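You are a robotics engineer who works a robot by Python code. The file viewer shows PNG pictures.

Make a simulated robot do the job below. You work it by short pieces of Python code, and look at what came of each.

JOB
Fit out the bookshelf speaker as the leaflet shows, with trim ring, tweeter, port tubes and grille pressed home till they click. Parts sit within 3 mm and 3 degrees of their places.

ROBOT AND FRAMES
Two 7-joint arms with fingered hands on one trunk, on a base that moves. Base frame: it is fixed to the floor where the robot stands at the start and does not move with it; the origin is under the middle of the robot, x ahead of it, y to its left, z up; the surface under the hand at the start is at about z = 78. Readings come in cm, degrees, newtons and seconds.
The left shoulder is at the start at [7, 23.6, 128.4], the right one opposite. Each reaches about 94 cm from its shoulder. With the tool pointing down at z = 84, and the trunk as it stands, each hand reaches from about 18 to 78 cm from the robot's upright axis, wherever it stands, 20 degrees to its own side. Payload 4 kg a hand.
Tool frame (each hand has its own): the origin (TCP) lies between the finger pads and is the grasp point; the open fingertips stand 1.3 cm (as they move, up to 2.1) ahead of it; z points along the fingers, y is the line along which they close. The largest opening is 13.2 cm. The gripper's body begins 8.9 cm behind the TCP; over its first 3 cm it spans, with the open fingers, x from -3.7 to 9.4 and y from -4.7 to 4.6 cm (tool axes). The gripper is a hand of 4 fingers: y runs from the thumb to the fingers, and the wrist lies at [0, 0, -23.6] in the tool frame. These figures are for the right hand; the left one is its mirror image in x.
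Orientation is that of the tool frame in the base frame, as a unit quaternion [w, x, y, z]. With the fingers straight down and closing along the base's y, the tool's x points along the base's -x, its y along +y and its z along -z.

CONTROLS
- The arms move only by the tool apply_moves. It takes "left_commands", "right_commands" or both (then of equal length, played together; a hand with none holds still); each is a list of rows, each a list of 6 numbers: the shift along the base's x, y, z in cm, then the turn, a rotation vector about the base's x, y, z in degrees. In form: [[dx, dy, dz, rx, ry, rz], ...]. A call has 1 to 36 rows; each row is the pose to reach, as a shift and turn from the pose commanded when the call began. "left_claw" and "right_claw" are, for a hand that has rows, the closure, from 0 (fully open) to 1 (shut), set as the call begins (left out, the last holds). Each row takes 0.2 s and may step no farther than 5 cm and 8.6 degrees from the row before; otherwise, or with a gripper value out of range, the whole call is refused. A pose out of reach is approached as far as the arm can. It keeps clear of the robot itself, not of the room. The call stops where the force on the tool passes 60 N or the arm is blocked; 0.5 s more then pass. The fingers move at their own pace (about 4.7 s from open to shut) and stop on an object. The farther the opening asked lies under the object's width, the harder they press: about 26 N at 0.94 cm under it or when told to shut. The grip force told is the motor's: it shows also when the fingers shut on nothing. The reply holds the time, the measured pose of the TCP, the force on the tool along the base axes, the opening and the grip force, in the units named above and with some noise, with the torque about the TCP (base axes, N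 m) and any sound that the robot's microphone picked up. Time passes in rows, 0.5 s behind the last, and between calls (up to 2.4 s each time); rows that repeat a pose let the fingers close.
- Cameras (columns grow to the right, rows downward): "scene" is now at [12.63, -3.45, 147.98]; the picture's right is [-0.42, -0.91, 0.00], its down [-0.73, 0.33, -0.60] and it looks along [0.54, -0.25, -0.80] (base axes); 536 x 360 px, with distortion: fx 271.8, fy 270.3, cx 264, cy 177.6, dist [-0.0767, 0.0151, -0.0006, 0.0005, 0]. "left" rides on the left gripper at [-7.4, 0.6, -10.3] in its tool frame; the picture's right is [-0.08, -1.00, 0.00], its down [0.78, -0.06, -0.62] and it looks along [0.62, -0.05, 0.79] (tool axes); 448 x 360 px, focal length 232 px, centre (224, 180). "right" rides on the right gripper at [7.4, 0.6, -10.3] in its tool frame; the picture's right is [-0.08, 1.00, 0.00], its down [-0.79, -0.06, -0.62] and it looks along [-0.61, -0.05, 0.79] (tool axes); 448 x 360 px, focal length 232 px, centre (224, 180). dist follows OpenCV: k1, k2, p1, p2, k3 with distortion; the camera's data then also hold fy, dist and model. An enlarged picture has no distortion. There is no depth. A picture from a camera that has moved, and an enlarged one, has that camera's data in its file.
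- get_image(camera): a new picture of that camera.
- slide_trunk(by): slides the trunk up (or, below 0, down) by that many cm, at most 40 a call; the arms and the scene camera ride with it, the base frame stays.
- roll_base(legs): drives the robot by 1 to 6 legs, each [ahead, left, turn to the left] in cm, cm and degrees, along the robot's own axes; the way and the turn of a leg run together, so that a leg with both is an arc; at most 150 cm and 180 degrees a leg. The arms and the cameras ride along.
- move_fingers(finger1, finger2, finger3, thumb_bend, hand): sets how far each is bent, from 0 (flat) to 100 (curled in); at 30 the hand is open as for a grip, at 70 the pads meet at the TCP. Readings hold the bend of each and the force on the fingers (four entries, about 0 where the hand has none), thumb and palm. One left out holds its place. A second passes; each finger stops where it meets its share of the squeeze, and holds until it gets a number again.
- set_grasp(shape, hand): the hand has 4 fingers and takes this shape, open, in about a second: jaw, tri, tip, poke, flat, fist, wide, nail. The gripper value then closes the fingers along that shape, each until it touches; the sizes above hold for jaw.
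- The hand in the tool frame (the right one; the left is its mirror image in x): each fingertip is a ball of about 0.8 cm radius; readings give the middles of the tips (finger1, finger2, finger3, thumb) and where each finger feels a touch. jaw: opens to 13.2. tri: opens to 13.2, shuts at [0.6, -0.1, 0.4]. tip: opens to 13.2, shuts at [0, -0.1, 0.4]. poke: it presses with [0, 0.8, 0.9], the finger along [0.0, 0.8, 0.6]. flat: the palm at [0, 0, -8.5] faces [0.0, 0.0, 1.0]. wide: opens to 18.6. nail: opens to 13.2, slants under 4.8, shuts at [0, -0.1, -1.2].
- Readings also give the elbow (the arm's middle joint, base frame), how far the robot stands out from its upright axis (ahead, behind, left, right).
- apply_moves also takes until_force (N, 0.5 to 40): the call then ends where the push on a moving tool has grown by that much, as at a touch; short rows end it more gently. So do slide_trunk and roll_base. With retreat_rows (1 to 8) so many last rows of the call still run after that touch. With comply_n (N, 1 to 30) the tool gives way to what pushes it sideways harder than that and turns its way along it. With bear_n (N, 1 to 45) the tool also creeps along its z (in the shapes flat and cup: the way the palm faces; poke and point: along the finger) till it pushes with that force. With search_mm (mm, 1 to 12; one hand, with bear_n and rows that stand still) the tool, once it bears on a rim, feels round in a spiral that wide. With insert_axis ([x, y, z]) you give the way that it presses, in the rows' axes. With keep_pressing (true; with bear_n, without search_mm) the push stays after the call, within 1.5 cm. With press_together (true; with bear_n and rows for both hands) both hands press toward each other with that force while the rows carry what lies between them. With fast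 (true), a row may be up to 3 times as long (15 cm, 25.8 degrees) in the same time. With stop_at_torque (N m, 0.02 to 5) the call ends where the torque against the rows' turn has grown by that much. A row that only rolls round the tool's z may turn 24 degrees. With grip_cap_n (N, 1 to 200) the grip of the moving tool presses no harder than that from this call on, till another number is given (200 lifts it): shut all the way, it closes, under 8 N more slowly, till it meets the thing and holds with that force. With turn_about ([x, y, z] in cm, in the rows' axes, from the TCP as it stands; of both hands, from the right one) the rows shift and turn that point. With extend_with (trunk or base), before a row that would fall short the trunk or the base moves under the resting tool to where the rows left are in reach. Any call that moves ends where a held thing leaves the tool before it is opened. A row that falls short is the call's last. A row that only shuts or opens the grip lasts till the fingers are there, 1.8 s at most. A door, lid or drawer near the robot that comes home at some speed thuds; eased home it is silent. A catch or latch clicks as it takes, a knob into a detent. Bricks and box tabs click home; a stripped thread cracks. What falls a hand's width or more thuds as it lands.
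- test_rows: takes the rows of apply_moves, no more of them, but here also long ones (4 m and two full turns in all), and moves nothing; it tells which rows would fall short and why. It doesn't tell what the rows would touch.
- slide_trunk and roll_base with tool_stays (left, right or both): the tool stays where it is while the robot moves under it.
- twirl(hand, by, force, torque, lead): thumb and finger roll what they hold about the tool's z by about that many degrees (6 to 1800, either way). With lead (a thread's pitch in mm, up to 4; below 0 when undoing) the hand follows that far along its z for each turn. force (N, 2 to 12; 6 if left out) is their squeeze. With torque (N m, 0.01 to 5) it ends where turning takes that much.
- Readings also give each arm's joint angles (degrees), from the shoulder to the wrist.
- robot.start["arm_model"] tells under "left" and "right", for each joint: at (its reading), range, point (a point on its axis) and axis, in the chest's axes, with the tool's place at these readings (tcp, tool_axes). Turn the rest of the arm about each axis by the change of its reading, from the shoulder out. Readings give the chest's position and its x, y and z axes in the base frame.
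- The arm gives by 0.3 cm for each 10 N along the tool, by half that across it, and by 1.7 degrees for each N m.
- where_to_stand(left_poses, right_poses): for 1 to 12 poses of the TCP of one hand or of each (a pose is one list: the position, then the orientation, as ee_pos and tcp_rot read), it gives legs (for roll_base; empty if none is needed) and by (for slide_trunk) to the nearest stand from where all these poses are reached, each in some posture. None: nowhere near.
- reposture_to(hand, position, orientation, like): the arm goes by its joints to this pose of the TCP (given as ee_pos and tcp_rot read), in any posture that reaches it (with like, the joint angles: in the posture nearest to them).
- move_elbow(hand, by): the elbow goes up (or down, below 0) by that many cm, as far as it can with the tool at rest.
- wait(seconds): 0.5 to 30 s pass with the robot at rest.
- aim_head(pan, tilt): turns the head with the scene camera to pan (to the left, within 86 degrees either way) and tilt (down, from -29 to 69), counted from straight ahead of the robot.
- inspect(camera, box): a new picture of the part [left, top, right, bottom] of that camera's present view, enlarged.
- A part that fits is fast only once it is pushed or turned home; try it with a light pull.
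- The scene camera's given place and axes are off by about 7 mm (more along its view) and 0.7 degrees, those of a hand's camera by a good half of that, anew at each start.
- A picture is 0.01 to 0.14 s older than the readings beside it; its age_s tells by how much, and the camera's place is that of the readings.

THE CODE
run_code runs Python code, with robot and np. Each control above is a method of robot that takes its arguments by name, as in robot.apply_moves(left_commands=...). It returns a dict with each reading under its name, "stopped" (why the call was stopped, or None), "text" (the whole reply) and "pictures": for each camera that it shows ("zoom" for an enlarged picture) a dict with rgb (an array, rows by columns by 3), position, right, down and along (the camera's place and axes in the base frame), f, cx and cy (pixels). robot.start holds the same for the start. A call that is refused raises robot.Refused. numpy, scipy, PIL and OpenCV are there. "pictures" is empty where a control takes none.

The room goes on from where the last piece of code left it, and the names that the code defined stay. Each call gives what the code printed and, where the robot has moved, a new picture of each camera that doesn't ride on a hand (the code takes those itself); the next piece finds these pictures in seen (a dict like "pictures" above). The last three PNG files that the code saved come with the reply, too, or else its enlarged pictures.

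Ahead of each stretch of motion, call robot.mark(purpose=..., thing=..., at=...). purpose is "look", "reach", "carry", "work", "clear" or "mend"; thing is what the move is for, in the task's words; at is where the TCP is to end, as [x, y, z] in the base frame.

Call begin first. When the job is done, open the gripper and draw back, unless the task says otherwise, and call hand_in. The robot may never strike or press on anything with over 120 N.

Request:
begin()

```text
The code runs in /workdir/runs/start0.
time: 0.0
left_ee_pos: [40.52, 6.84, 112.88]
left_tcp_rot: [0.0, 0.0, 1.0, 0.001]
left_ft_force: [-0.3, -0.5, -0.1]
left_wrist_torque: [0.01, 0.01, 0.01]
left_gripper_width: 13.17
left_grip_force: 0.0
left_shape: jaw
left_bend: [30.0, 30.0, 30.0, 30.0]
left_finger forces: [0.0, 0.0, 0.1, 0.0, 0.0, 0.0]
left_fingertips: [[-2.28, 7.47, 0.57], [0.01, 7.36, 0.53], [2.27, 7.38, 0.5], [0.02, -7.68, 0.39]]
left_joint angles: [126.6, 24.6, -100.6, 121.6, -76.4, 30.6, -82.4]
left_elbow: [33.83, 35.22, 147.47]
right_ee_pos: [46.61, -38.62, 109.63]
right_tcp_rot: [0.0, 0.0, 1.0, 0.001]
right_ft_force: [-1.0, -0.4, 0.3]
right_wrist_torque: [-0.02, -0.04, -0.01]
right_gripper_width: 13.2
right_grip_force: 0.0
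right_shape: jaw
right_bend: [30.0, 30.0, 30.0, 30.0]
right_finger forces: [0.1, 0.0, 0.1, 0.0, 0.0, 0.1]
right_fingertips: [[2.26, 7.27, 0.5], [-0.03, 7.36, 0.51], [-2.29, 7.43, 0.46], [-0.05, -7.5, 0.38]]
right_joint angles: [-24.3, 132.4, 20.8, 113.5, -63.9, 30.3, 47.6]
right_elbow: [19.57, -48.43, 149.57]
trunk travel left (down, up): [-76.3, 17.7]
robot x, y, heading: [-0.35, 0.03, -0.1]
stands out: [52.0, 28.8, 41.7, 57.1]
chest position: [0.36, -0.14, 128.31]
chest axes: [[1.0, 0.0, -0.0031], [0.0, 1.0, 0.001], [0.0031, -0.001, 1.0]]
head pan, tilt: [-24.7, 53.0]
at 0 s; pictures: scene
```

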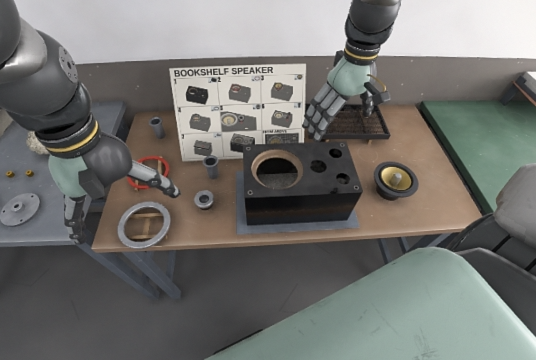

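```python
from PIL import Image
import cv2
print(robot.start.keys())
r=robot.inspect(camera="scene", box=[165,58,315,165])
z=r['pictures']['zoom']; print(z['rgb'].shape, {k:v for k,v in z.items() if k!='rgb'})
Image.fromarray(z['rgb']).save('a.png')
print({k:v for k,v in robot.start['pictures']['scene'].items() if k!='rgb'})
print(robot.start['arm_model'])
```

```text
dict_keys(['stopped', 'text', 'time', 'left_ee_pos', 'left_tcp_rot', 'left_ft_force', 'left_wrist_torque', 'left_gripper_width', 'left_grip_force', 'left_shape', 'left_bend', 'left_finger forces', 'left_fingertips', 'left_joint angles', 'left_elbow', 'right_ee_pos', 'right_tcp_rot', 'right_ft_force', 'right_wrist_torque', 'right_gripper_width', 'right_grip_force', 'right_shape', 'right_bend', 'right_finger forces', 'right_fingertips', 'right_joint angles', 'right_elbow', 'trunk travel left (down, up)', 'robot x, y, heading', 'stands out', 'chest position', 'chest axes', 'head pan, tilt', 'pictures', 'arm_model'])
(357, 536, 3) {'position': array([ 12.63,  -3.45, 147.98]), 'right': array([-4.183e-01, -9.083e-01,  4.000e-04]), 'down': array([-0.7273,  0.3347, -0.5991]), 'along': array([ 0.5441, -0.2509, -0.8007]), 'f': 877.8, 'cx': 348.2, 'cy': 398.1, 'age_s': 0.019}
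{'position': array([ 12.63,  -3.45, 147.98]), 'right': array([-4.183e-01, -9.083e-01,  4.000e-04]), 'down': array([-0.7273,  0.3347, -0.5991]), 'along': array([ 0.5441, -0.2509, -0.8007]), 'f': 271.8, 'cx': 264.0, 'cy': 177.6, 'fy': 270.3, 'dist': array([-0.0767,  0.0151, -0.0006,  0.0005,  0.    ]), 'model': 'radial', 'age_s': 0.019}
{'left': {'at': [126.57, 24.59, -100.62, 121.61, -76.4, 30.65, -82.35], 'range': [[-66.0, 170.0], [-23.0, 147.0], [-147.0, 147.0], [2.0, 144.0], [-84.0, 84.0], [-115.0, 115.0], [-172.0, 172.0]], 'point': [[6.61, 16.36, 0.03], [6.61, 23.68, 0.02], [14.2, 28.02, 5.69], [33.29, 35.35, 19.21], [35.71, 7.55, 15.18], [39.71, 7.02, 8.45], [39.74, 7.01, 2.95]], 'axis': [[0.0, -1.0, 0.001], [-0.5983, 0.0008, 0.8013], [-0.7286, -0.4167, -0.5436], [0.5266, 0.1667, -0.8336], [-0.8501, 0.1135, -0.5143], [0.1325, 0.9912, -0.0003], [-0.0053, 0.001, 1.0]], 'slides': [False, False, False, False, False, False, False], 'tcp': [39.83, 6.99, -15.18], 'tool_axes': [[-1.0, -0.0006, -0.0053], [-0.0006, 1.0, -0.001], [0.0053, -0.001, -1.0]]}, 'right': {'at': [-24.26, 132.37, 20.75, 113.45, -63.88, 30.31, 47.58], 'range': [[-66.0, 170.0], [-23.0, 147.0], [-147.0, 147.0], [2.0, 144.0], [-84.0, 84.0], [-115.0, 115.0], [-172.0, 172.0]], 'point': [[6.61, -16.1, 0.06], [6.61, -23.42, 0.07], [9.47, -31.11, 6.49], [19.17, -48.32, 21.02], [42.79, -35.78, 12.08], [45.75, -38.45, 5.32], [45.78, -38.45, -0.18]], 'axis': [[0.0, -1.0, 0.001], [-0.913, 0.0004, 0.408], [0.275, -0.7382, 0.616], [-0.0416, 0.631, 0.7747], [0.6346, -0.5822, 0.5083], [0.6746, 0.7381, 0.0033], [0.0053, -0.0004, -1.0]], 'slides': [False, False, False, False, False, False, False], 'tcp': [45.87, -38.46, -18.32], 'tool_axes': [[-1.0, 0.0, -0.0053], [0.0001, 1.0, -0.0004], [0.0053, -0.0004, -1.0]]}}
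at 0 s; pictures: a.png
```

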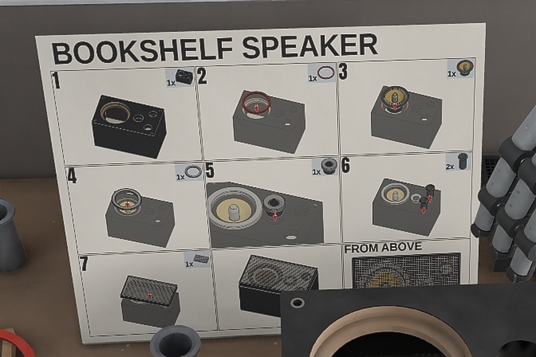

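```python
def zoom(box,cam='scene'):
    return robot.inspect(camera=cam, box=list(map(int,box)))['pictures']['zoom']
def mosaic(ims, ncol, name):
    h=max(i.shape[0] for i in ims); w=max(i.shape[1] for i in ims)
    nr=(len(ims)+ncol-1)//ncol
    M=np.zeros((h*nr,w*ncol,3),np.uint8)
    for k,i in enumerate(ims):
        M[(k//ncol)*h:(k//ncol)*h+i.shape[0],(k%ncol)*w:(k%ncol)*w+i.shape[1]]=i
    Image.fromarray(M).save(name)
bs=[[172,76,220,108],[215,75,263,107],[259,73,307,105],[175,104,223,136],[217,103,265,135],[259,101,307,133],[178,130,226,162],[218,128,266,160],[259,125,307,157]]
ims=[zoom(b)['rgb'] for b in bs]
mosaic(ims[:4],2,'a.png'); mosaic(ims[4:8],2,'b.png'); mosaic(ims[8:],1,'c.png')
```

```text
at 0 s; pictures: a.png, b.png, c.png
```

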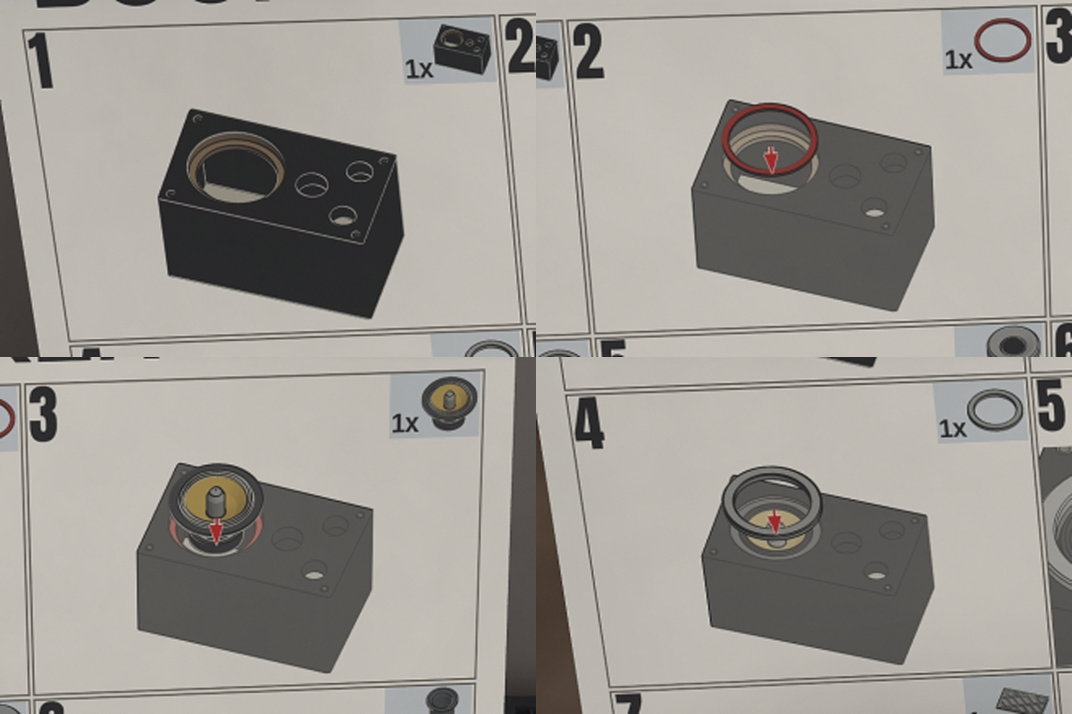

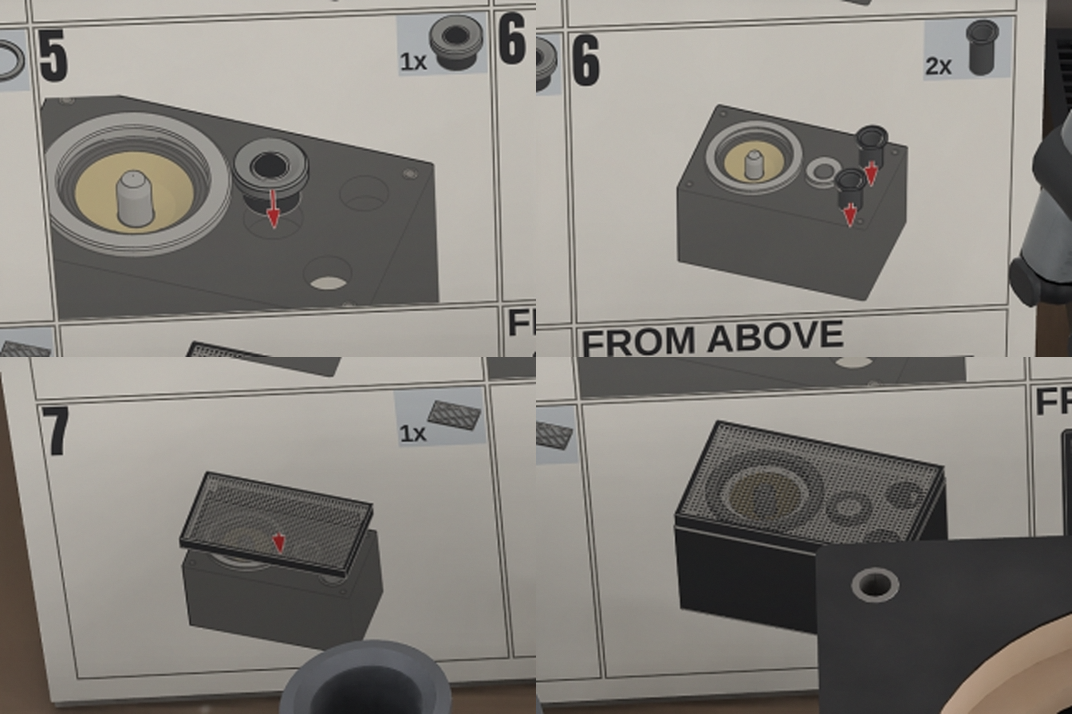

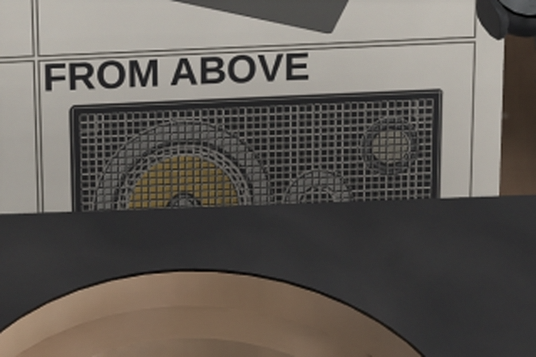

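```python
Z={}
boxes={'gasket':[112,148,187,198],'trim':[105,197,186,251],'tweeter':[180,184,228,216],'port1':[186,150,234,182],'port2':[133,111,181,143],'woofer':[360,156,435,206],'grille':[300,80,405,150],'cab':[225,135,375,235]}
for k,b in boxes.items(): Z[k]=zoom(b)
mosaic([Z[k]['rgb'] for k in list(boxes)[:4]],2,'a.png'); mosaic([Z[k]['rgb'] for k in list(boxes)[4:]],2,'b.png')
L0=robot.get_image(camera='left')['pictures']['left']; R0=robot.get_image(camera='right')['pictures']['right']
mosaic([L0['rgb'],R0['rgb']],2,'c.png')
```

```text
at 0 s; pictures: a.png, b.png, c.png
```

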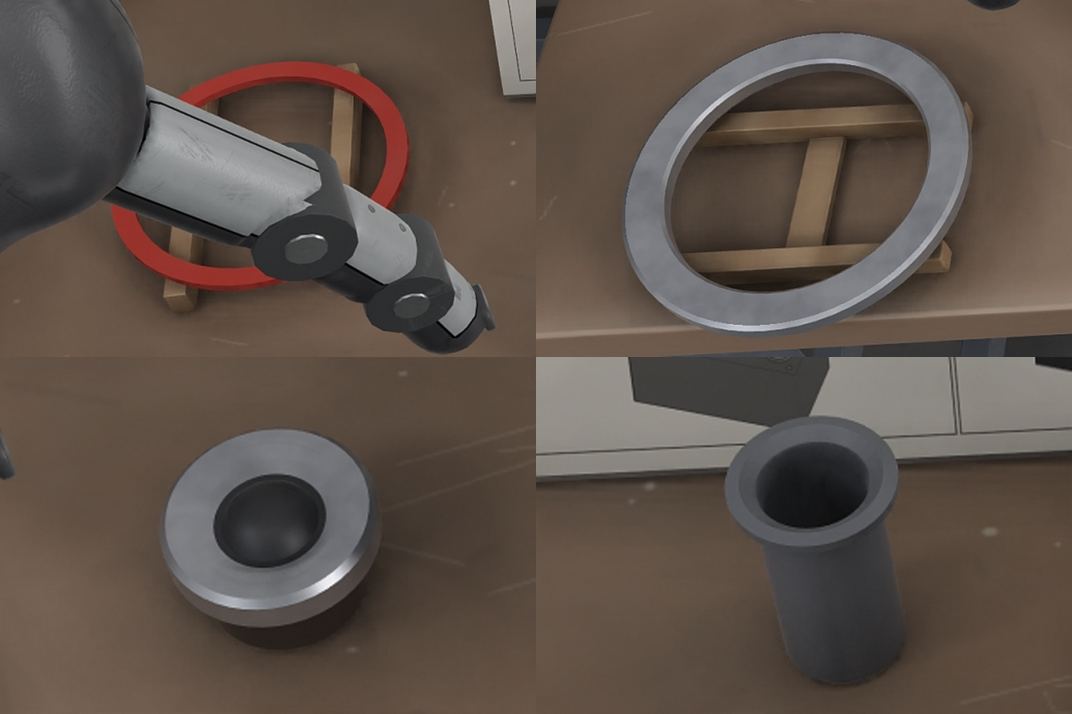

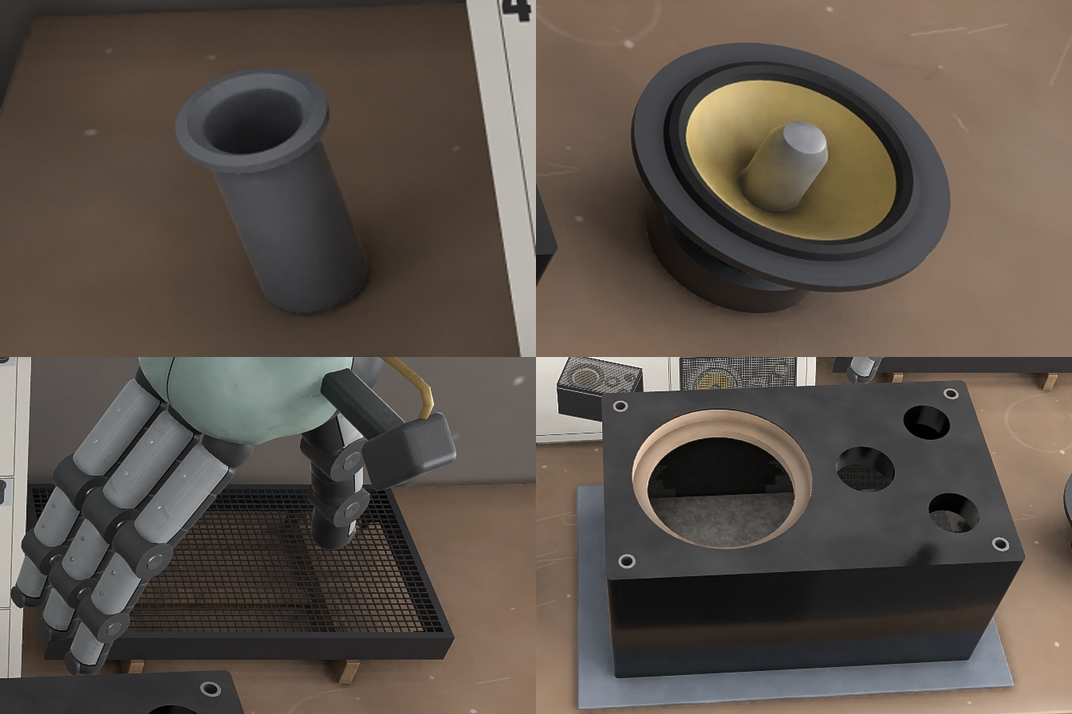

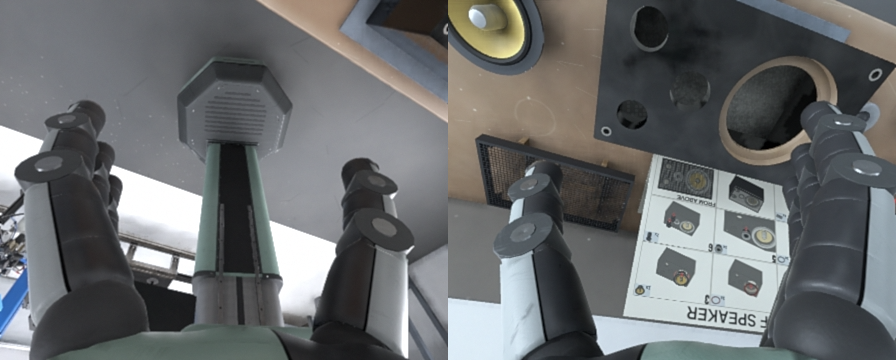

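```python
from scipy.optimize import least_squares
from scipy.spatial.transform import Rotation as Rot
def ray(p,u,v):
    fx=p['f']; fy=p.get('fy',fx)
    if 'dist' in p and p['dist'] is not None:
        K=np.array([[fx,0,p['cx']],[0,fy,p['cy']],[0,0,1]])
        x,y=cv2.undistortPoints(np.array([[[u,v]]],float),K,np.array(p['dist'],float))[0,0]
    else: x=(u-p['cx'])/fx; y=(v-p['cy'])/fy
    d=x*np.array(p['right'])+y*np.array(p['down'])+np.array(p['along'])
    return np.array(p['position'],float), d/np.linalg.norm(d)
def atz(p,u,v,z):
    o,d=ray(p,u,v); return o+d*(z-o[2])/d[2]
def proj(p,X):
    X=np.atleast_2d(X)-np.array(p['position'])
    A=np.linalg.inv(np.array([p['right'],p['down'],p['along']]).T)
    C=X@A.T
    x=C[:,0]/C[:,2]; y=C[:,1]/C[:,2]
    if 'dist' in p and p['dist'] is not None:
        k1,k2,p1,p2,k3=p['dist']; r2=x*x+y*y; s=1+k1*r2+k2*r2*r2+k3*r2**3
        x,y=x*s+2*p1*x*y+p2*(r2+2*x*x), y*s+p1*(r2+2*y*y)+2*p2*x*y
    return np.stack([x*p['f']+p['cx'], y*p.get('fy',p['f'])+p['cy']],1)
def tri(*obs):
    A=np.zeros((3,3)); b=np.zeros(3); rs=[ray(*o) for o in obs]
    for o,d in rs:
        M=np.eye(3)-np.outer(d,d); A+=M; b+=M@o
    X=np.linalg.solve(A,b)
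    return X,[round(float(np.linalg.norm(np.cross(X-o,d))),2) for o,d in rs]
np.set_printoptions(precision=2,suppress=True)
c=Z['cab']
print(tri((c,415,37),(R0,158,131)), tri((c,91,204),(R0,427,75)))
S0=robot.start['pictures']['scene']
for n,(u,v) in dict(fl=(92,248),fr=(481,228),bl=(134,114),br=(415,105)).items(): print(n,atz(S0,u,v,78))
for u,v in [(43,350),(478,328),(41,130),(79,320),(432,302)]: print(atz(c,u,v,78.3))
ZR={}
ZR['cab']=zoom([140,0,448,220],'right'); ZR['woofer']=zoom([0,0,112,90],'right'); ZR['grille']=zoom([15,115,205,260],'right'); ZR['holes']=zoom([140,0,310,150],'right')
mosaic([ZR[k]['rgb'] for k in ZR],2,'a.png')
print({k:v for k,v in R0.items() if k!='rgb'})
```

```text
(array([ 54.05, -48.94,  88.42]), [0.34, 0.34]) (array([ 47.73, -15.93,  92.19]), [0.06, 0.06])
fl [57.84 28.23 78.  ]
fr [ 16.49 -75.61  78.  ]
bl [111.     8.57  78.  ]
br [ 68.37 -98.42  78.  ]
[ 45.36 -10.15  78.3 ]
[ 32.52 -42.63  78.3 ]
[ 66.11 -18.03  78.3 ]
[ 46.59 -13.75  78.3 ]
[ 36.01 -40.63  78.3 ]
{'position': array([ 39.16, -38.14, 119.92]), 'right': array([0.08, 1.  , 0.  ]), 'down': array([ 0.79, -0.06,  0.62]), 'along': array([ 0.61, -0.05, -0.79]), 'f': 231.9, 'cx': 224.0, 'cy': 180.0, 'age_s': 0.015}
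at 0 s; pictures: a.png
```

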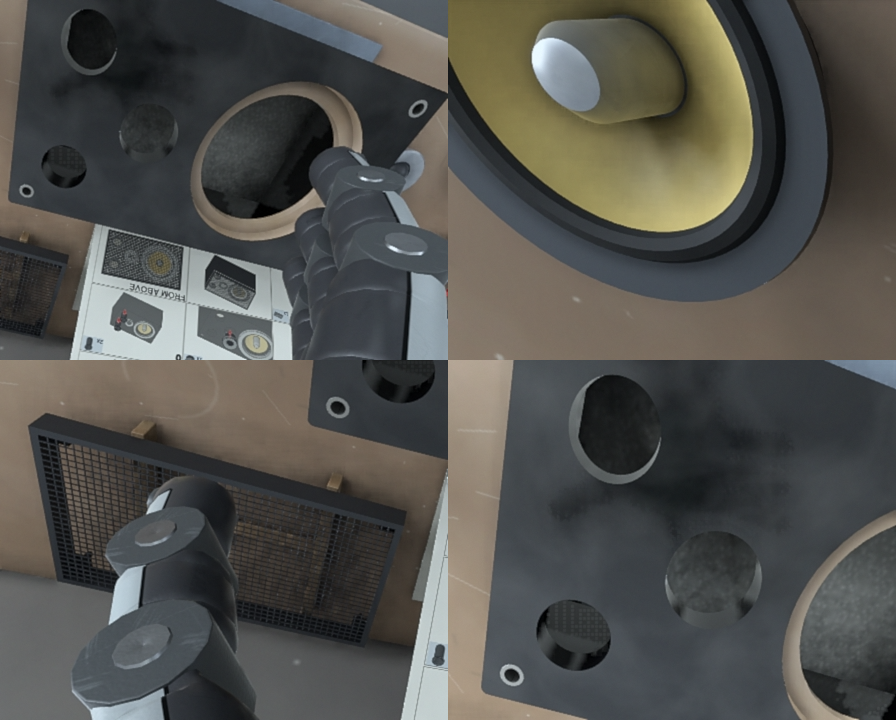

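```python
import pickle
for k,b in {'cabL':[232,138,322,204],'cabR':[290,136,380,202],'cabB':[230,180,365,240],'grilleR':[310,92,400,152],'hl':[45,150,195,250],'hr':[290,60,410,145]}.items(): Z[k]=zoom(b)
ZL={'base':zoom([150,30,330,200],'left'),'corner':zoom([320,0,448,103],'left')}
under=zoom([60,200,500,360])
mosaic([ZL['base']['rgb'],ZL['corner']['rgb'],under['rgb'],Z['hl']['rgb']],2,'a.png')
mosaic([Z[k]['rgb'] for k in ['cabL','cabR','grilleR','hr']],2,'b.png')
th=np.radians(-21.7); nT=np.array([np.cos(th),np.sin(th),0]); lT=np.array([-np.sin(th),np.cos(th),0])
def T(X): return np.array([X@nT,X@lT,X[2]])
for k,(u,v,z) in dict(gasket=(260,175,80),trim=(262,180,81),tweeter=(270,163,82),port1=(276,124,86),port2=(252,117,86),woofer=(254,163,84)).items():
    X=atz(Z[k],u,v,z); print(k,X,T(X))
for u,v in [(213,58),(266,65),(291,100),(283,150),(178,95),(181,140)]: print(atz(L0,u,v,15),atz(L0,u,v,25))
```

```text
gasket [76.31  8.32 80.  ] [67.83 35.94 80.  ]
trim [57.18 12.61 81.  ] [48.46 32.86 81.  ]
tweeter [57.76 -5.26 82.  ] [55.61 16.47 82.  ]
port1 [ 67.07 -10.95  86.  ] [66.37 14.62 86.  ]
port2 [92.44  0.87 86.  ] [85.57 34.99 86.  ]
woofer [ 39.19 -59.09  84.  ] [ 58.26 -40.41  84.  ]
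[27.77 10.5  15.  ] [29.63 10.2  25.  ]
[ 26.83 -12.21  15.  ] [ 28.78 -10.41  25.  ]
[ 12.96 -26.66  15.  ] [ 16.18 -23.53  25.  ]
[-13.86 -29.23  15.  ] [ -8.16 -25.86  25.  ]
[11.19 25.86 15.  ] [14.57 24.14 25.  ]
[-12.07  25.33  15.  ] [-6.54 23.67 25.  ]
at 0 s; pictures: a.png, b.png
```

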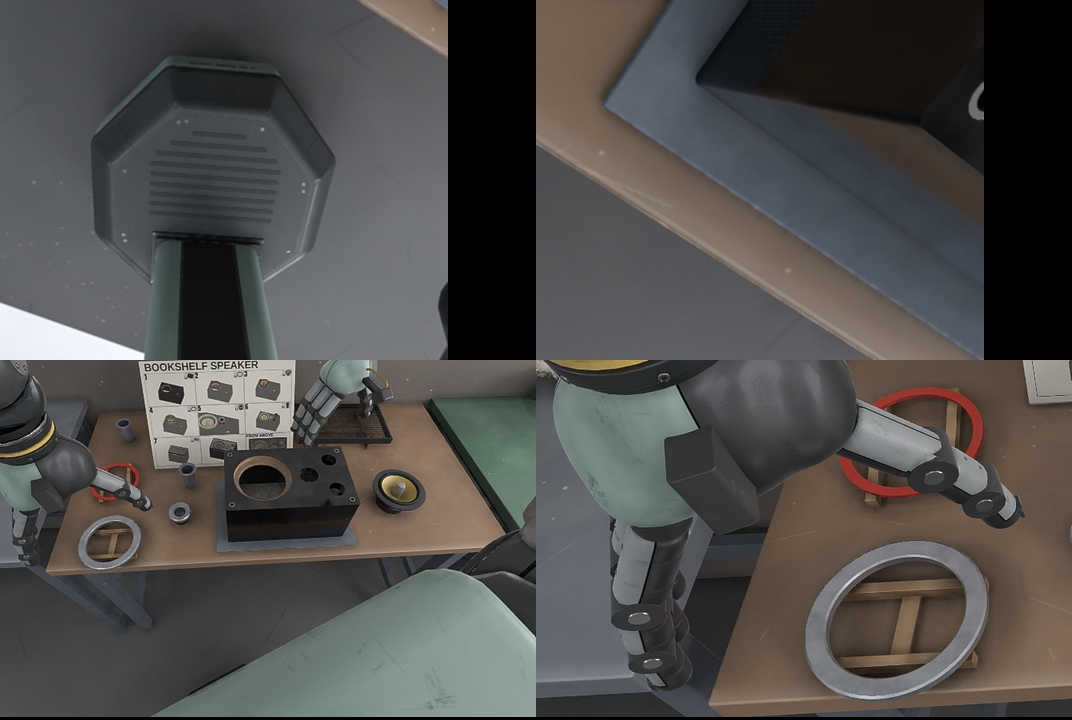

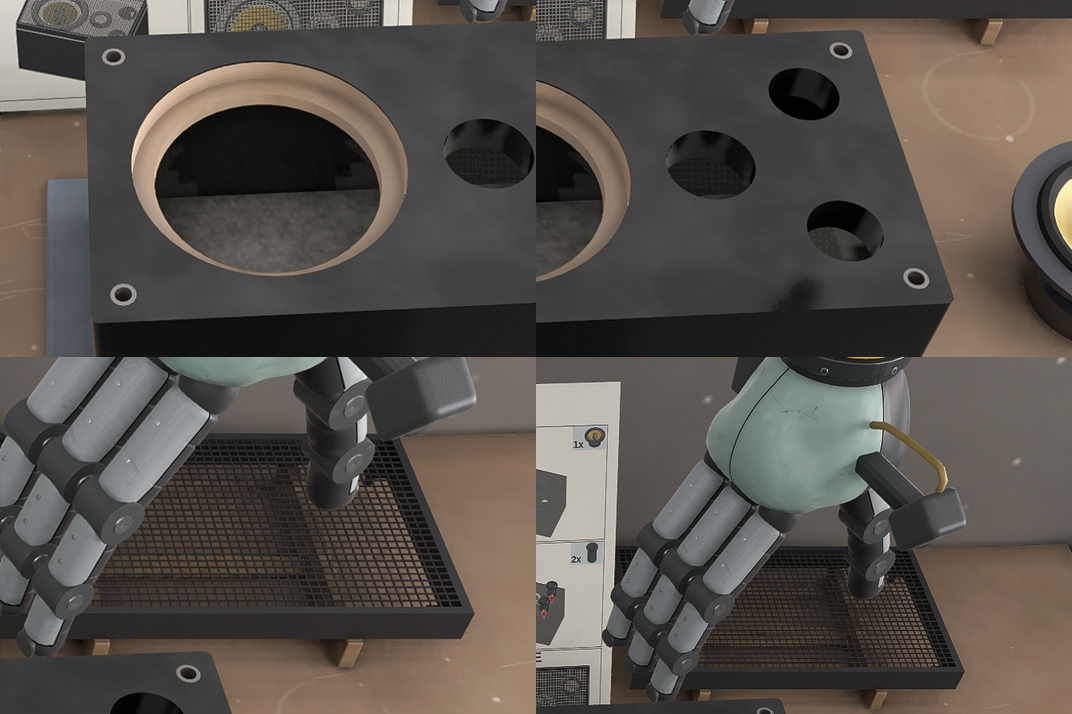

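```python
from scipy.ndimage import map_coordinates, gaussian_filter
def circ(c,r,n=120,a0=0,a1=360,nrm=None):
    a=np.radians(np.linspace(a0,a1,n,endpoint=False))
    e1=np.array([1.,0,0]); e2=np.array([0,1.,0])
    if nrm is not None:
        nrm=np.array(nrm,float)/np.linalg.norm(nrm); e1=e1-nrm*(e1@nrm); e1/=np.linalg.norm(e1); e2=np.cross(nrm,e1)
    return np.array(c)+r*(np.outer(np.cos(a),e1)+np.outer(np.sin(a),e2))
def fit2d(P):
    A=np.c_[2*P[:,0],2*P[:,1],np.ones(len(P))]; s=np.linalg.lstsq(A,(P[:,:2]**2).sum(1),rcond=None)[0]
    x=[s[0],s[1],np.sqrt(s[2]+s[0]**2+s[1]**2)]
    r=least_squares(lambda x:np.hypot(P[:,0]-x[0],P[:,1]-x[1])-x[2],x,loss='cauchy',f_scale=0.02)
    return r.x,r.fun
def snap(p,uv,nr,w=3,thr=2.0):
    im=gaussian_filter(p['rgb'].astype(float),(0.7,0.7,0)); H,W=im.shape[:2]
    t=np.arange(-w-1,w+1.01,0.25); out=[]
    for q,n in zip(uv,nr):
        if not(w+2<q[0]<W-w-2 and w+2<q[1]<H-w-2): continue
        tg=np.array([-n[1],n[0]]); pr=0
        for s in (-1.5,0,1.5):
            pts=q+np.outer(t,n)+s*tg
            pr=pr+np.stack([map_coordinates(im[:,:,k],[pts[:,1],pts[:,0]],order=1) for k in range(3)],1)/3
        g=np.linalg.norm(pr[4:]-pr[:-4],axis=1); tt=t[2:-2]; i=np.argmax(g)
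        if g[i]<thr or i<2 or i>len(g)-3: continue
        ww=g[i-2:i+3]-g[i-2:i+3].min(); out.append(q+n*(tt[i-2:i+3]@ww/ww.sum()))
    return np.array(out)
def snapc(p,c,r,w=3,nrm=None,a0=0,a1=360,n=120,thr=2.0):
    uv=proj(p,circ(c,r,n,a0,a1,nrm)); tg=np.gradient(uv,axis=0); tg/=np.linalg.norm(tg,axis=1)[:,None]
    return snap(p,uv,np.c_[-tg[:,1],tg[:,0]],w,thr)
def fitc(p,clicks,z,w=3,it=2):
    P=np.array([atz(p,u,v,z) for u,v in clicks]); x,_=fit2d(P)
    for k in range(it):
        E=snapc(p,[x[0],x[1],z],x[2],w if k==0 else 2)
        P=np.array([atz(p,u,v,z) for u,v in E]); x,res=fit2d(P)
    sc=np.linalg.norm(np.array([x[0],x[1],z])-p['position'])/p['f']
    ok=abs(res)<0.9*sc
    return dict(c=np.array([x[0],x[1],z]),r=x[2],E=E[ok],p=p,n=int(ok.sum()))
def draw(p,curves=(),pts=(),s=2,gain=1.0):
    im=cv2.resize(np.clip(255*(p['rgb']/255.)**(1/gain),0,255).astype(np.uint8),None,fx=s,fy=s,interpolation=cv2.INTER_CUBIC)
    cols=[(0,255,0),(255,0,255),(0,255,255),(255,255,0),(255,128,0),(80,160,255)]
    for k,C in enumerate(curves):
        for u,v in proj(p,C):
            if abs(u)<5000 and abs(v)<5000: cv2.circle(im,(int(round((u+.5)*s-.5)),int(round((v+.5)*s-.5))),1,cols[k%6],-1)
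    for u,v in pts: cv2.circle(im,(int(round((u+.5)*s-.5)),int(round((v+.5)*s-.5))),1,(255,0,0),-1)
    return im
F0={}
F0['gasket_o']=fitc(Z['gasket'],[(300,61),(408,145),(240,80-11),(375,85),(113,215),(160,275)],80.5)
F0['trim_o']=fitc(Z['trim'],[(310,33),(433,140),(90,215),(200,327),(160,90),(370,260)],81.5)
F0['trim_i']=fitc(Z['trim'],[(300,60),(397,145),(130,215),(215,296),(180,112),(350,240)],81.5)
F0['tw_o']=fitc(Z['tweeter'],[(280,73),(370,145),(167,165),(255,241)],82)
F0['p1_o']=fitc(Z['port1'],[(285,60),(362,115),(190,130),(265,183)],86)
F0['p2_o']=fitc(Z['port2'],[(275,69),(329,105),(177,128),(230,165)],86)
F0['wo_o']=fitc(Z['woofer'],[(210,43),(97,125),(413,200),(300,286),(160,230)],84)
F0['rec']=fitc(Z['cabL'],[(265,61),(132,165),(407,165),(275,275)],92.5)
F0['htw']=fitc(Z['cabR'],[(172,130),(130,162),(220,168),(178,198)],92.5)
F0['hpf']=fitc(Z['cabR'],[(265,68),(233,92),(304,97),(272,120)],92.5)
F0['hpn']=fitc(Z['cabR'],[(305,201),(271,228),(348,235),(314,261)],92.5)
for k,f in F0.items(): print(k,f['c'],T(f['c']),round(2*f['r'],2),f['n'])
for p,u,v in [(Z['cabL'],113.5,57),(Z['cabL'],123.5,294.5),(Z['cabR'],304.5,50.5),(Z['cabR'],380,279),(Z['cabL'],84,37),(Z['cabL'],93,323),(Z['cabR'],326,30),(Z['cabR'],419,302)]: print(T(atz(p,u,v,92.5)))
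g=Z['grille']
for u,v in [(455,280),(392,128),(444,302),(45,302),(33,130)]: print('gr',T(atz(g,u,v,82.5)),T(atz(g,u,v,80.5)))
mosaic([draw(f['p'],[circ(f['c'],f['r'])],s=1) for f in list(F0.values())[:9]],3,'a.png')
```

```text
gasket_o [76.25  8.14 80.5 ] [67.84 35.75 80.5 ] 13.13 67
trim_o [57.18 12.38 81.5 ] [48.55 32.64 81.5 ] 14.27 69
trim_i [57.29 12.38 81.5 ] [48.65 32.69 81.5 ] 11.12 84
tw_o [58.03 -5.26 82.  ] [55.87 16.57 82.  ] 5.27 118
p1_o [ 67.13 -10.95  86.  ] [66.42 14.65 86.  ] 4.64 115
p2_o [92.52  0.9  86.  ] [85.63 35.04 86.  ] 4.67 119
wo_o [ 39.41 -59.26  84.  ] [ 58.53 -40.49  84.  ] 13.11 80
rec [ 51.76 -25.28  92.5 ] [57.44 -4.35 92.5 ] 13.4 81
htw [ 47.81 -35.4   92.5 ] [ 57.51 -15.21  92.5 ] 4.4 117
hpf [ 49.84 -42.24  92.5 ] [ 61.92 -20.82  92.5 ] 3.6 120
hpn [ 41.6  -39.09  92.5 ] [ 53.1  -20.93  92.5 ] 3.62 115
[64.85  3.06 92.5 ]
[50.08  2.88 92.5 ]
[ 64.82 -23.41  92.5 ]
[ 50.11 -23.62  92.5 ]
[66.35  4.58 92.5 ]
[48.62  4.28 92.5 ]
[ 66.25 -24.9   92.5 ]
[ 48.74 -25.09  92.5 ]
gr [ 78.24 -46.17  82.5 ] [ 80.23 -47.63  80.5 ]
gr [ 94.97 -46.92  82.5 ] [ 97.48 -48.4   80.5 ]
gr [ 76.16 -44.69  82.5 ] [ 78.09 -46.1   80.5 ]
gr [ 77.61 -17.16  82.5 ] [ 79.58 -17.73  80.5 ]
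gr [ 96.19 -19.06  82.5 ] [ 98.73 -19.69  80.5 ]
at 0 s; pictures: a.png
```

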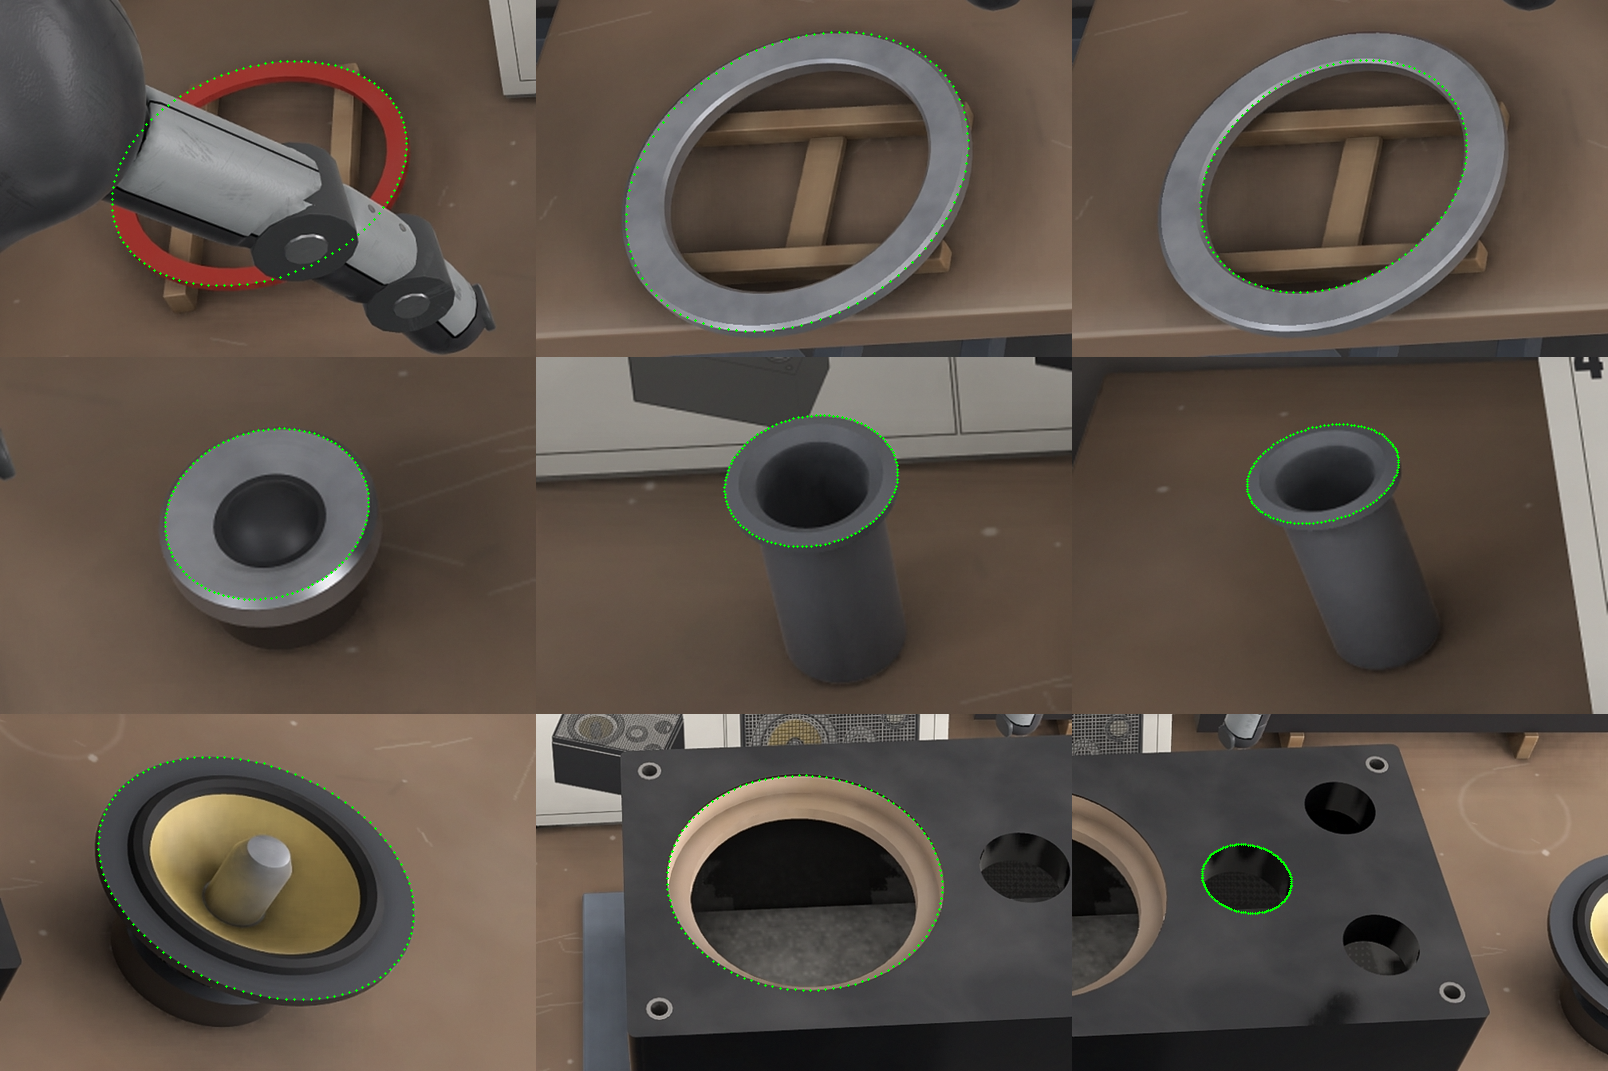

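```python
AM=robot.start['arm_model']
def W(f,l,z): return f*nT+l*lT+np.array([0,0,z])
R0m=np.diag([-1.,1,-1])
def Rdown(yaw): return Rot.from_euler('z',yaw,degrees=True).as_matrix()@R0m
def quat(R): x,y,z,w=Rot.from_matrix(R).as_quat(); return [w,x,y,z]
def Rq(q): return Rot.from_quat([q[1],q[2],q[3],q[0]]).as_matrix()
def fk(h,q):
    m=AM[h]; R=np.eye(3); t=np.zeros(3); pts=[]
    for a,p,q0,qi in zip(m['axis'],m['point'],m['at'],q):
        a=np.array(a)/np.linalg.norm(a); p=np.array(p); pts.append(R@p+t)
        Ri=Rot.from_rotvec(a*np.radians(qi-q0)).as_matrix()
        t=t+R@(p-Ri@p); R=R@Ri
    return R@np.array(m['tcp'])+t, R@np.array(m['tool_axes']).T, np.array(pts)
def ik(h,X,R,base,q0=None,cz=128.3):
    Rb=Rot.from_euler('z',base[2],degrees=True).as_matrix(); o=np.array([base[0],base[1],cz])+Rb@[0.7,0,0]
    Xc=Rb.T@(X-o); Rc=Rb.T@R; rg=np.array(AM[h]['range']); mid=rg.mean(1); hw=(rg[:,1]-rg[:,0])/2
    q0=np.array(AM[h]['at'] if q0 is None else q0)
    def f(q):
        p,Rr,_=fk(h,q); return np.r_[p-Xc,30*Rot.from_matrix(Rr@Rc.T).as_rotvec(),0.3*((q-mid)/hw)**3]
    r=least_squares(f,np.clip(q0,rg[:,0]+.1,rg[:,1]-.1),bounds=(rg[:,0],rg[:,1]),max_nfev=60)
    return r.x,np.linalg.norm(r.fun[:6])
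H0=-21.7
poses=[('left','gasket',W(67.8,35.7,81),0),('left','rec',W(57.4,-4.3,94),0),('left','trim',W(48.6,32.7,81.5),0),('left','tw',W(55.9,16.6,82),0),('left','htw',W(57.5,-15.2,94),0),('left','p2',W(85.6,35,85),0),('left','p2up',W(85.6,35,92),0),('left','hpf',W(61.9,-20.8,103),0),('left','hpn',W(53.1,-20.9,103),0),('left','hpn',W(53.1,-20.9,94),0),('left','hpn-45',W(53.1,-20.9,94),-45),
('right','woofer',W(58.5,-40.5,86),0),('right','rec',W(57.4,-4.3,102),0),('right','rec-90',W(57.4,-4.3,102),-90),('right','grille',W(87,-32.5,81),-90),('right','grilleup',W(85,-34,95),-90),('right','gr_on',W(57.5,-10.3,95),-90)]
for bf,bl in [(17,-2),(20,-2)]:
    b=W(bf,bl,0); print(bf,bl)
    for h,n,X,y in poses:
        q,e=ik(h,X,Rdown(H0+y),(b[0],b[1],H0)); print('  ',h,n,np.round(q),round(e,2))
r=robot.where_to_stand(left_poses=[list(X)+quat(Rdown(H0+y)) for h,n,X,y in poses if h=='left'],right_poses=[list(X)+quat(Rdown(H0+y)) for h,n,X,y in poses if h=='right'])
print(r['text'])
```

```text
17 -2
   left gasket [  86.   55. -114.   91.  -63.   -3. -144.] 0.0
   left rec [ 109.    4. -116.  111.  -61.    9.  -74.] 0.0
   left trim [  66.   77.  -98.  128.  -68.  -23. -133.] 0.0
   left tw [  87.   40. -118.  120.  -65.  -16. -103.] 0.0
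   left htw [ 106.  -13. -112.   93.  -63.   15.  -74.] 0.01
   left p2 [  90.   21. -137.   38.  -57.   35. -152.] 0.01
   left p2up [  99.   24. -137.   46.  -62.   35. -152.] 0.01
   left hpf [ 118.  -22. -113.   76.  -62.   34.  -80.] 0.01
   left hpn [ 121.  -20. -107.   92.  -61.   29.  -65.] 0.01
   left hpn [ 106.  -22. -110.   88.  -65.   16.  -69.] 0.01
   left hpn-45 [ 106.  -22. -110.   88.  -64.   16. -113.] 0.01
   right woofer [-55. 127.  17. 116. -42.   1.  50.] 0.01
   right rec [-66. 147.  74. 130. -66.  12.  98.] 6.96
   right rec-90 [-66. 147.  71. 122. -65.  17. 172.] 9.05
   right grille [-66. 147.  23.  87. -27.  17. 146.] 12.36
   right grilleup [-66. 147.  39.  77. -51.  26. 135.] 4.47
   right gr_on [-66. 147.  57. 124. -56.   8. 172.] 6.09
20 -2
   left gasket [  84.   59. -112.   97.  -64.   -6. -143.] 0.0
   left rec [ 109.    3. -115.  116.  -60.    8.  -69.] 0.0
   left trim [  58.   80.  -92.  132.  -67.  -26. -133.] 0.0
   left tw [  86.   41. -119.  125.  -65.  -19.  -99.] 0.0
   left htw [ 107.  -13. -111.   98.  -63.   13.  -69.] 0.01
   left p2 [  92.   29. -128.   53.  -60.   23. -151.] 0.0
   left p2up [ 101.   31. -131.   59.  -64.   26. -150.] 0.0
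   left hpf [ 119.  -21. -111.   82.  -62.   32.  -75.] 0.01
   left hpn [ 122.  -21. -104.   96.  -60.   27.  -60.] 0.01
   left hpn [ 106.  -23. -108.   92.  -65.   14.  -64.] 0.01
   left hpn-45 [ 106.  -23. -108.   92.  -65.   14. -109.] 0.01
   right woofer [-52. 124.  13. 121. -43.  -3.  50.] 0.0
   right rec [-66. 147.  76. 134. -66.  12. 102.] 6.79
   right rec-90 [-66. 147.  71. 124. -65.  18. 172.] 9.99
   right grille [-66. 147.  23.  89. -28.  16. 147.] 10.6
   right grilleup [-66. 147.  39.  79. -54.  25. 136.] 2.53
   right gr_on [-66. 147.  56. 127. -55.   8. 172.] 7.0
legs: None
by: None
at 0 s; pictures: scene
```

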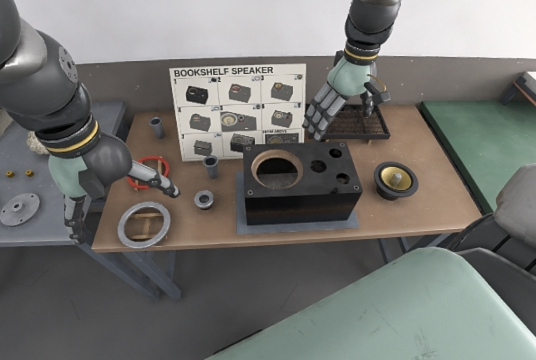

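```python
rng=np.random.default_rng(0)
def ikm(h,X,R,base,n=14,cz=128.3):
    rg=np.array(AM[h]['range']); out=[]
    for i in range(n):
        q,e=ik(h,X,R,base,rng.uniform(rg[:,0],rg[:,1]),cz)
        if e<0.1 and not any(np.abs(q-o).max()<15 for o in out): out.append(q)
    return out
b=W(20,-7,0); base=(b[0],b[1],H0)
for h,n,X,y in poses+[('right','woofer-90',W(58.5,-40.5,86),-90),('right','start',W(66.6,-45.6,109.6),0)]:
    print(h,n,[ (np.round(q).astype(int).tolist(), np.round(fk(h,q)[2][3]).tolist()) for q in ikm(h,X,Rdown(H0+y),base,8)])
for h in ('left','right'):
    r=robot.where_to_stand(**{h+'_poses':[list(X)+quat(Rdown(H0+y)) for hh,n,X,y in poses if hh==h]}); print(r['text'])
```

```text
left gasket [([94, -9, 127, 95, 53, 2, -85], [41.0, 21.0, 1.0]), ([-66, 138, 12, 98, -27, 11, -131], [32.0, 47.0, 8.0]), ([84, 64, -111, 93, -63, -4, -151], [24.0, 53.0, -3.0])]
left rec []
left trim [([-23, 7, 19, 130, 34, -114, 43], [-4.0, 29.0, -33.0]), ([-50, 111, 1, 130, -40, -18, -138], [18.0, 56.0, 6.0]), ([97, -7, 134, 129, 50, -19, -113], [41.0, 22.0, 2.0])]
left tw [([-12, 14, -13, 128, 25, -115, 82], [2.0, 31.0, -34.0])]
left htw []
left p2 [([88, 3, 122, 42, 66, 22, -51], [41.0, 28.0, -3.0]), ([92, 31, -132, 47, -58, 28, -156], [38.0, 39.0, -1.0]), ([46, 14, 24, 48, -56, -100, 119], [33.0, 33.0, -21.0]), ([47, 12, -1, 47, 58, -100, 24], [34.0, 31.0, -21.0])]
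left p2up [([101, 33, -134, 54, -63, 29, -156], [37.0, 41.0, 4.0]), ([43, 13, 9, 67, 8, -111, 67], [32.0, 32.0, -23.0])]
left hpf []
left hpn [([123, -13, -105, 106, -59, 24, -58], [35.0, 13.0, 17.0])]
left hpn [([108, -16, -109, 103, -63, 11, -61], [38.0, 11.0, 9.0])]
left hpn-45 [([108, -16, -110, 103, -62, 12, -106], [38.0, 11.0, 9.0])]
right woofer [([89, 69, -112, 123, -71, -12, 52], [22.0, -55.0, -1.0]), ([-58, 129, 20, 125, -43, -5, 59], [28.0, -50.0, 10.0])]
right rec []
right rec-90 []
right grille [([39, 1, -5, 57, 30, -97, -26], [31.0, -24.0, -25.0]), ([81, -14, 111, 40, 68, 12, -121], [40.0, -18.0, -6.0])]
right grilleup [([103, 27, -122, 67, -70, 21, 130], [38.0, -37.0, 6.0]), ([106, -19, 128, 69, 64, 25, -141], [40.0, -15.0, 7.0])]
right gr_on [([114, 11, -119, 124, -57, 7, -161], [39.0, -27.0, 13.0])]
right woofer-90 [([-58, 128, 22, 125, -44, -5, 149], [27.0, -50.0, 9.0])]
right start [([143, 58, -138, 111, -81, 23, 43], [20.0, -52.0, 15.0]), ([-24, 133, 20, 113, -63, 30, 48], [19.0, -48.0, 21.0]), ([140, -16, 130, 115, 50, 34, 86], [30.0, -16.0, 25.0])]
legs: [[22.5, -7.5, 0.0], [0.0, 0.0, -30.0]]
by: 0.0
legs: [[15.0, -7.5, 0.0]]
by: -10.0
at 0 s; pictures: scene
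```

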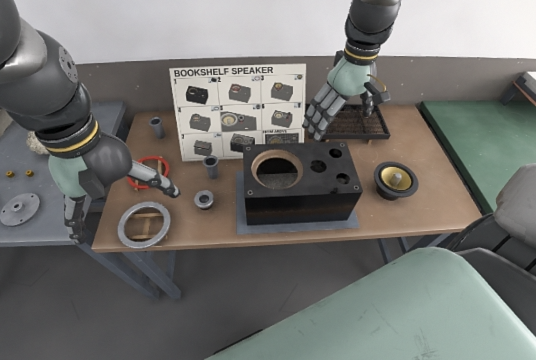

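```python
seed={'left':[100,30,-118,100,-62,10,-100],'right':[100,30,-118,100,-62,10,30]}
poses=[p for p in poses if p[0]=='left']+[('right','woofer',W(58.5,-40.5,86),0),('right','wooferup',W(58.5,-40.5,106),0),('right','rec',W(57.4,-4.3,104),0),('right','rec',W(57.4,-4.3,94),0),('right','grille',W(87,-32.5,81),90),('right','grilleup',W(85,-34,98),90),('right','gr_on',W(57.5,-10.3,95),90)]
for bf,bl in [(20,-6),(22,-6)]:
    b=W(bf,bl,0); print(bf,bl,b)
    for h,n,X,y in poses:
        q,e=ik(h,X,Rdown(H0+y),(b[0],b[1],H0),seed[h]); print('  ',h,n,np.round(q),round(e,2),np.round(fk(h,q)[2][3]))
# leaflet
lf=zoom([160,55,325,170]); Image.fromarray(draw(lf)).save('a.png')
print(T(atz(S0,183,161,78)),T(atz(S0,243,158,78)))
print([ (T(X),e) for X,e in [tri((S0,306,64),(R0,176,316))]])
```

```text
20 -6 [ 16.36 -12.97   0.  ]
   left gasket [  84.   63. -111.   94.  -63.   -5. -149.] 0.0 [25. 53. -3.]
   left rec [ 110.    9. -116.  121.  -61.    5.  -71.] 0.0 [40. 26. 11.]
   left trim [  43.   86.  -77.  129.  -64.  -23. -142.] 0.0 [11. 58. -4.]
   left tw [  85.   49. -117.  126.  -66.  -20. -107.] 0.0 [31. 48. -4.]
   left htw [ 108.   -7. -113.  105.  -61.   11.  -68.] 0.0 [39. 16. 10.]
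   left p2 [  92.   31. -131.   48.  -59.   27. -155.] 0.01 [38. 39. -1.]
   left p2up [ 101.   33. -134.   55.  -63.   29. -154.] 0.01 [37. 40.  4.]
   left hpf [ 120.  -14. -111.   91.  -61.   29.  -73.] 0.01 [36. 12. 16.]
   left hpn [ 123.  -15. -105.  104.  -59.   25.  -58.] 0.0 [35. 12. 17.]
   left hpn [ 107.  -17. -109.  101.  -63.   12.  -62.] 0.01 [38. 11.  9.]
   left hpn-45 [ 108.  -17. -109.  101.  -62.   12. -107.] 0.01 [38. 11.  9.]
   right woofer [  88.   70. -111.  122.  -71.  -12.   50.] 0.0 [ 21. -55.  -1.]
   right wooferup [ 141.   68. -132.  132.  -84.   18.   58.] 0.01 [ 18. -55.  11.]
   right rec [ 123.    7. -110.  120.  -60.   21.  113.] 0.0 [ 36. -25.  18.]
   right rec [ 109.    4. -115.  117.  -61.    7.  110.] 0.0 [ 40. -23.  10.]
   right grille [  82.   18. -115.   42.  -66.   15.  -62.] 0.0 [ 40. -32.  -6.]
   right grilleup [ 108.   27. -127.   69.  -69.   25.  -49.] 0.0 [ 38. -37.   8.]
   right gr_on [ 111.   14. -117.  125.  -61.    6.   17.] 0.0 [ 39. -29.  11.]
22 -6 [ 18.22 -13.71   0.  ]
   left gasket [  82.   66. -110.   98.  -64.   -7. -149.] 0.0 [23. 54. -3.]
   left rec [ 110.    8. -116.  125.  -61.    4.  -67.] 0.0 [40. 26. 11.]
   left trim [  28.   88.  -64.  132.  -62.  -25. -143.] 0.0 [10. 58. -3.]
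   left tw [  84.   50. -117.  129.  -67.  -22. -105.] 0.0 [31. 49. -4.]
   left htw [ 108.   -8. -112.  108.  -61.   10.  -65.] 0.0 [39. 16. 10.]
   left p2 [  93.   36. -128.   56.  -60.   21. -154.] 0.0 [36. 42. -0.]
   left p2up [ 102.   37. -131.   62.  -64.   24. -153.] 0.0 [35. 43.  4.]
   left hpf [ 120.  -14. -109.   94.  -61.   28.  -70.] 0.01 [36. 13. 16.]
   left hpn [ 123.  -15. -103.  107.  -59.   24.  -55.] 0.0 [34. 12. 17.]
   left hpn [ 108.  -18. -108.  104.  -63.   11.  -59.] 0.01 [37. 10.  9.]
   left hpn-45 [ 108.  -18. -109.  104.  -63.   11. -103.] 0.01 [37. 10.  9.]
   right woofer [  86.   73. -109.  126.  -72.  -14.   51.] 0.0 [ 20. -56.  -2.]
   right wooferup [ 147.   70. -136.  136.  -84.   18.   59.] 0.01 [ 16. -55.  11.]
   right rec [ 124.    7. -108.  124.  -60.   21.  117.] 0.0 [ 36. -25.  19.]
   right rec [ 109.    4. -114.  120.  -61.    6.  114.] 0.0 [ 40. -23.  10.]
   right grille [  83.   23. -113.   52.  -65.   11.  -57.] 0.0 [ 39. -35.  -5.]
   right grilleup [ 109.   31. -126.   75.  -69.   23.  -46.] 0.0 [ 37. -39.   9.]
   right gr_on [ 112.   14. -116.  128.  -61.    4.   21.] 0.0 [ 39. -29.  12.]
[73.81 25.77 78.  ] [74.04  5.37 78.  ]
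[(array([ 90.73, -16.1 , 103.33]), [0.86, 0.86])]
at 0 s; pictures: a.png
```

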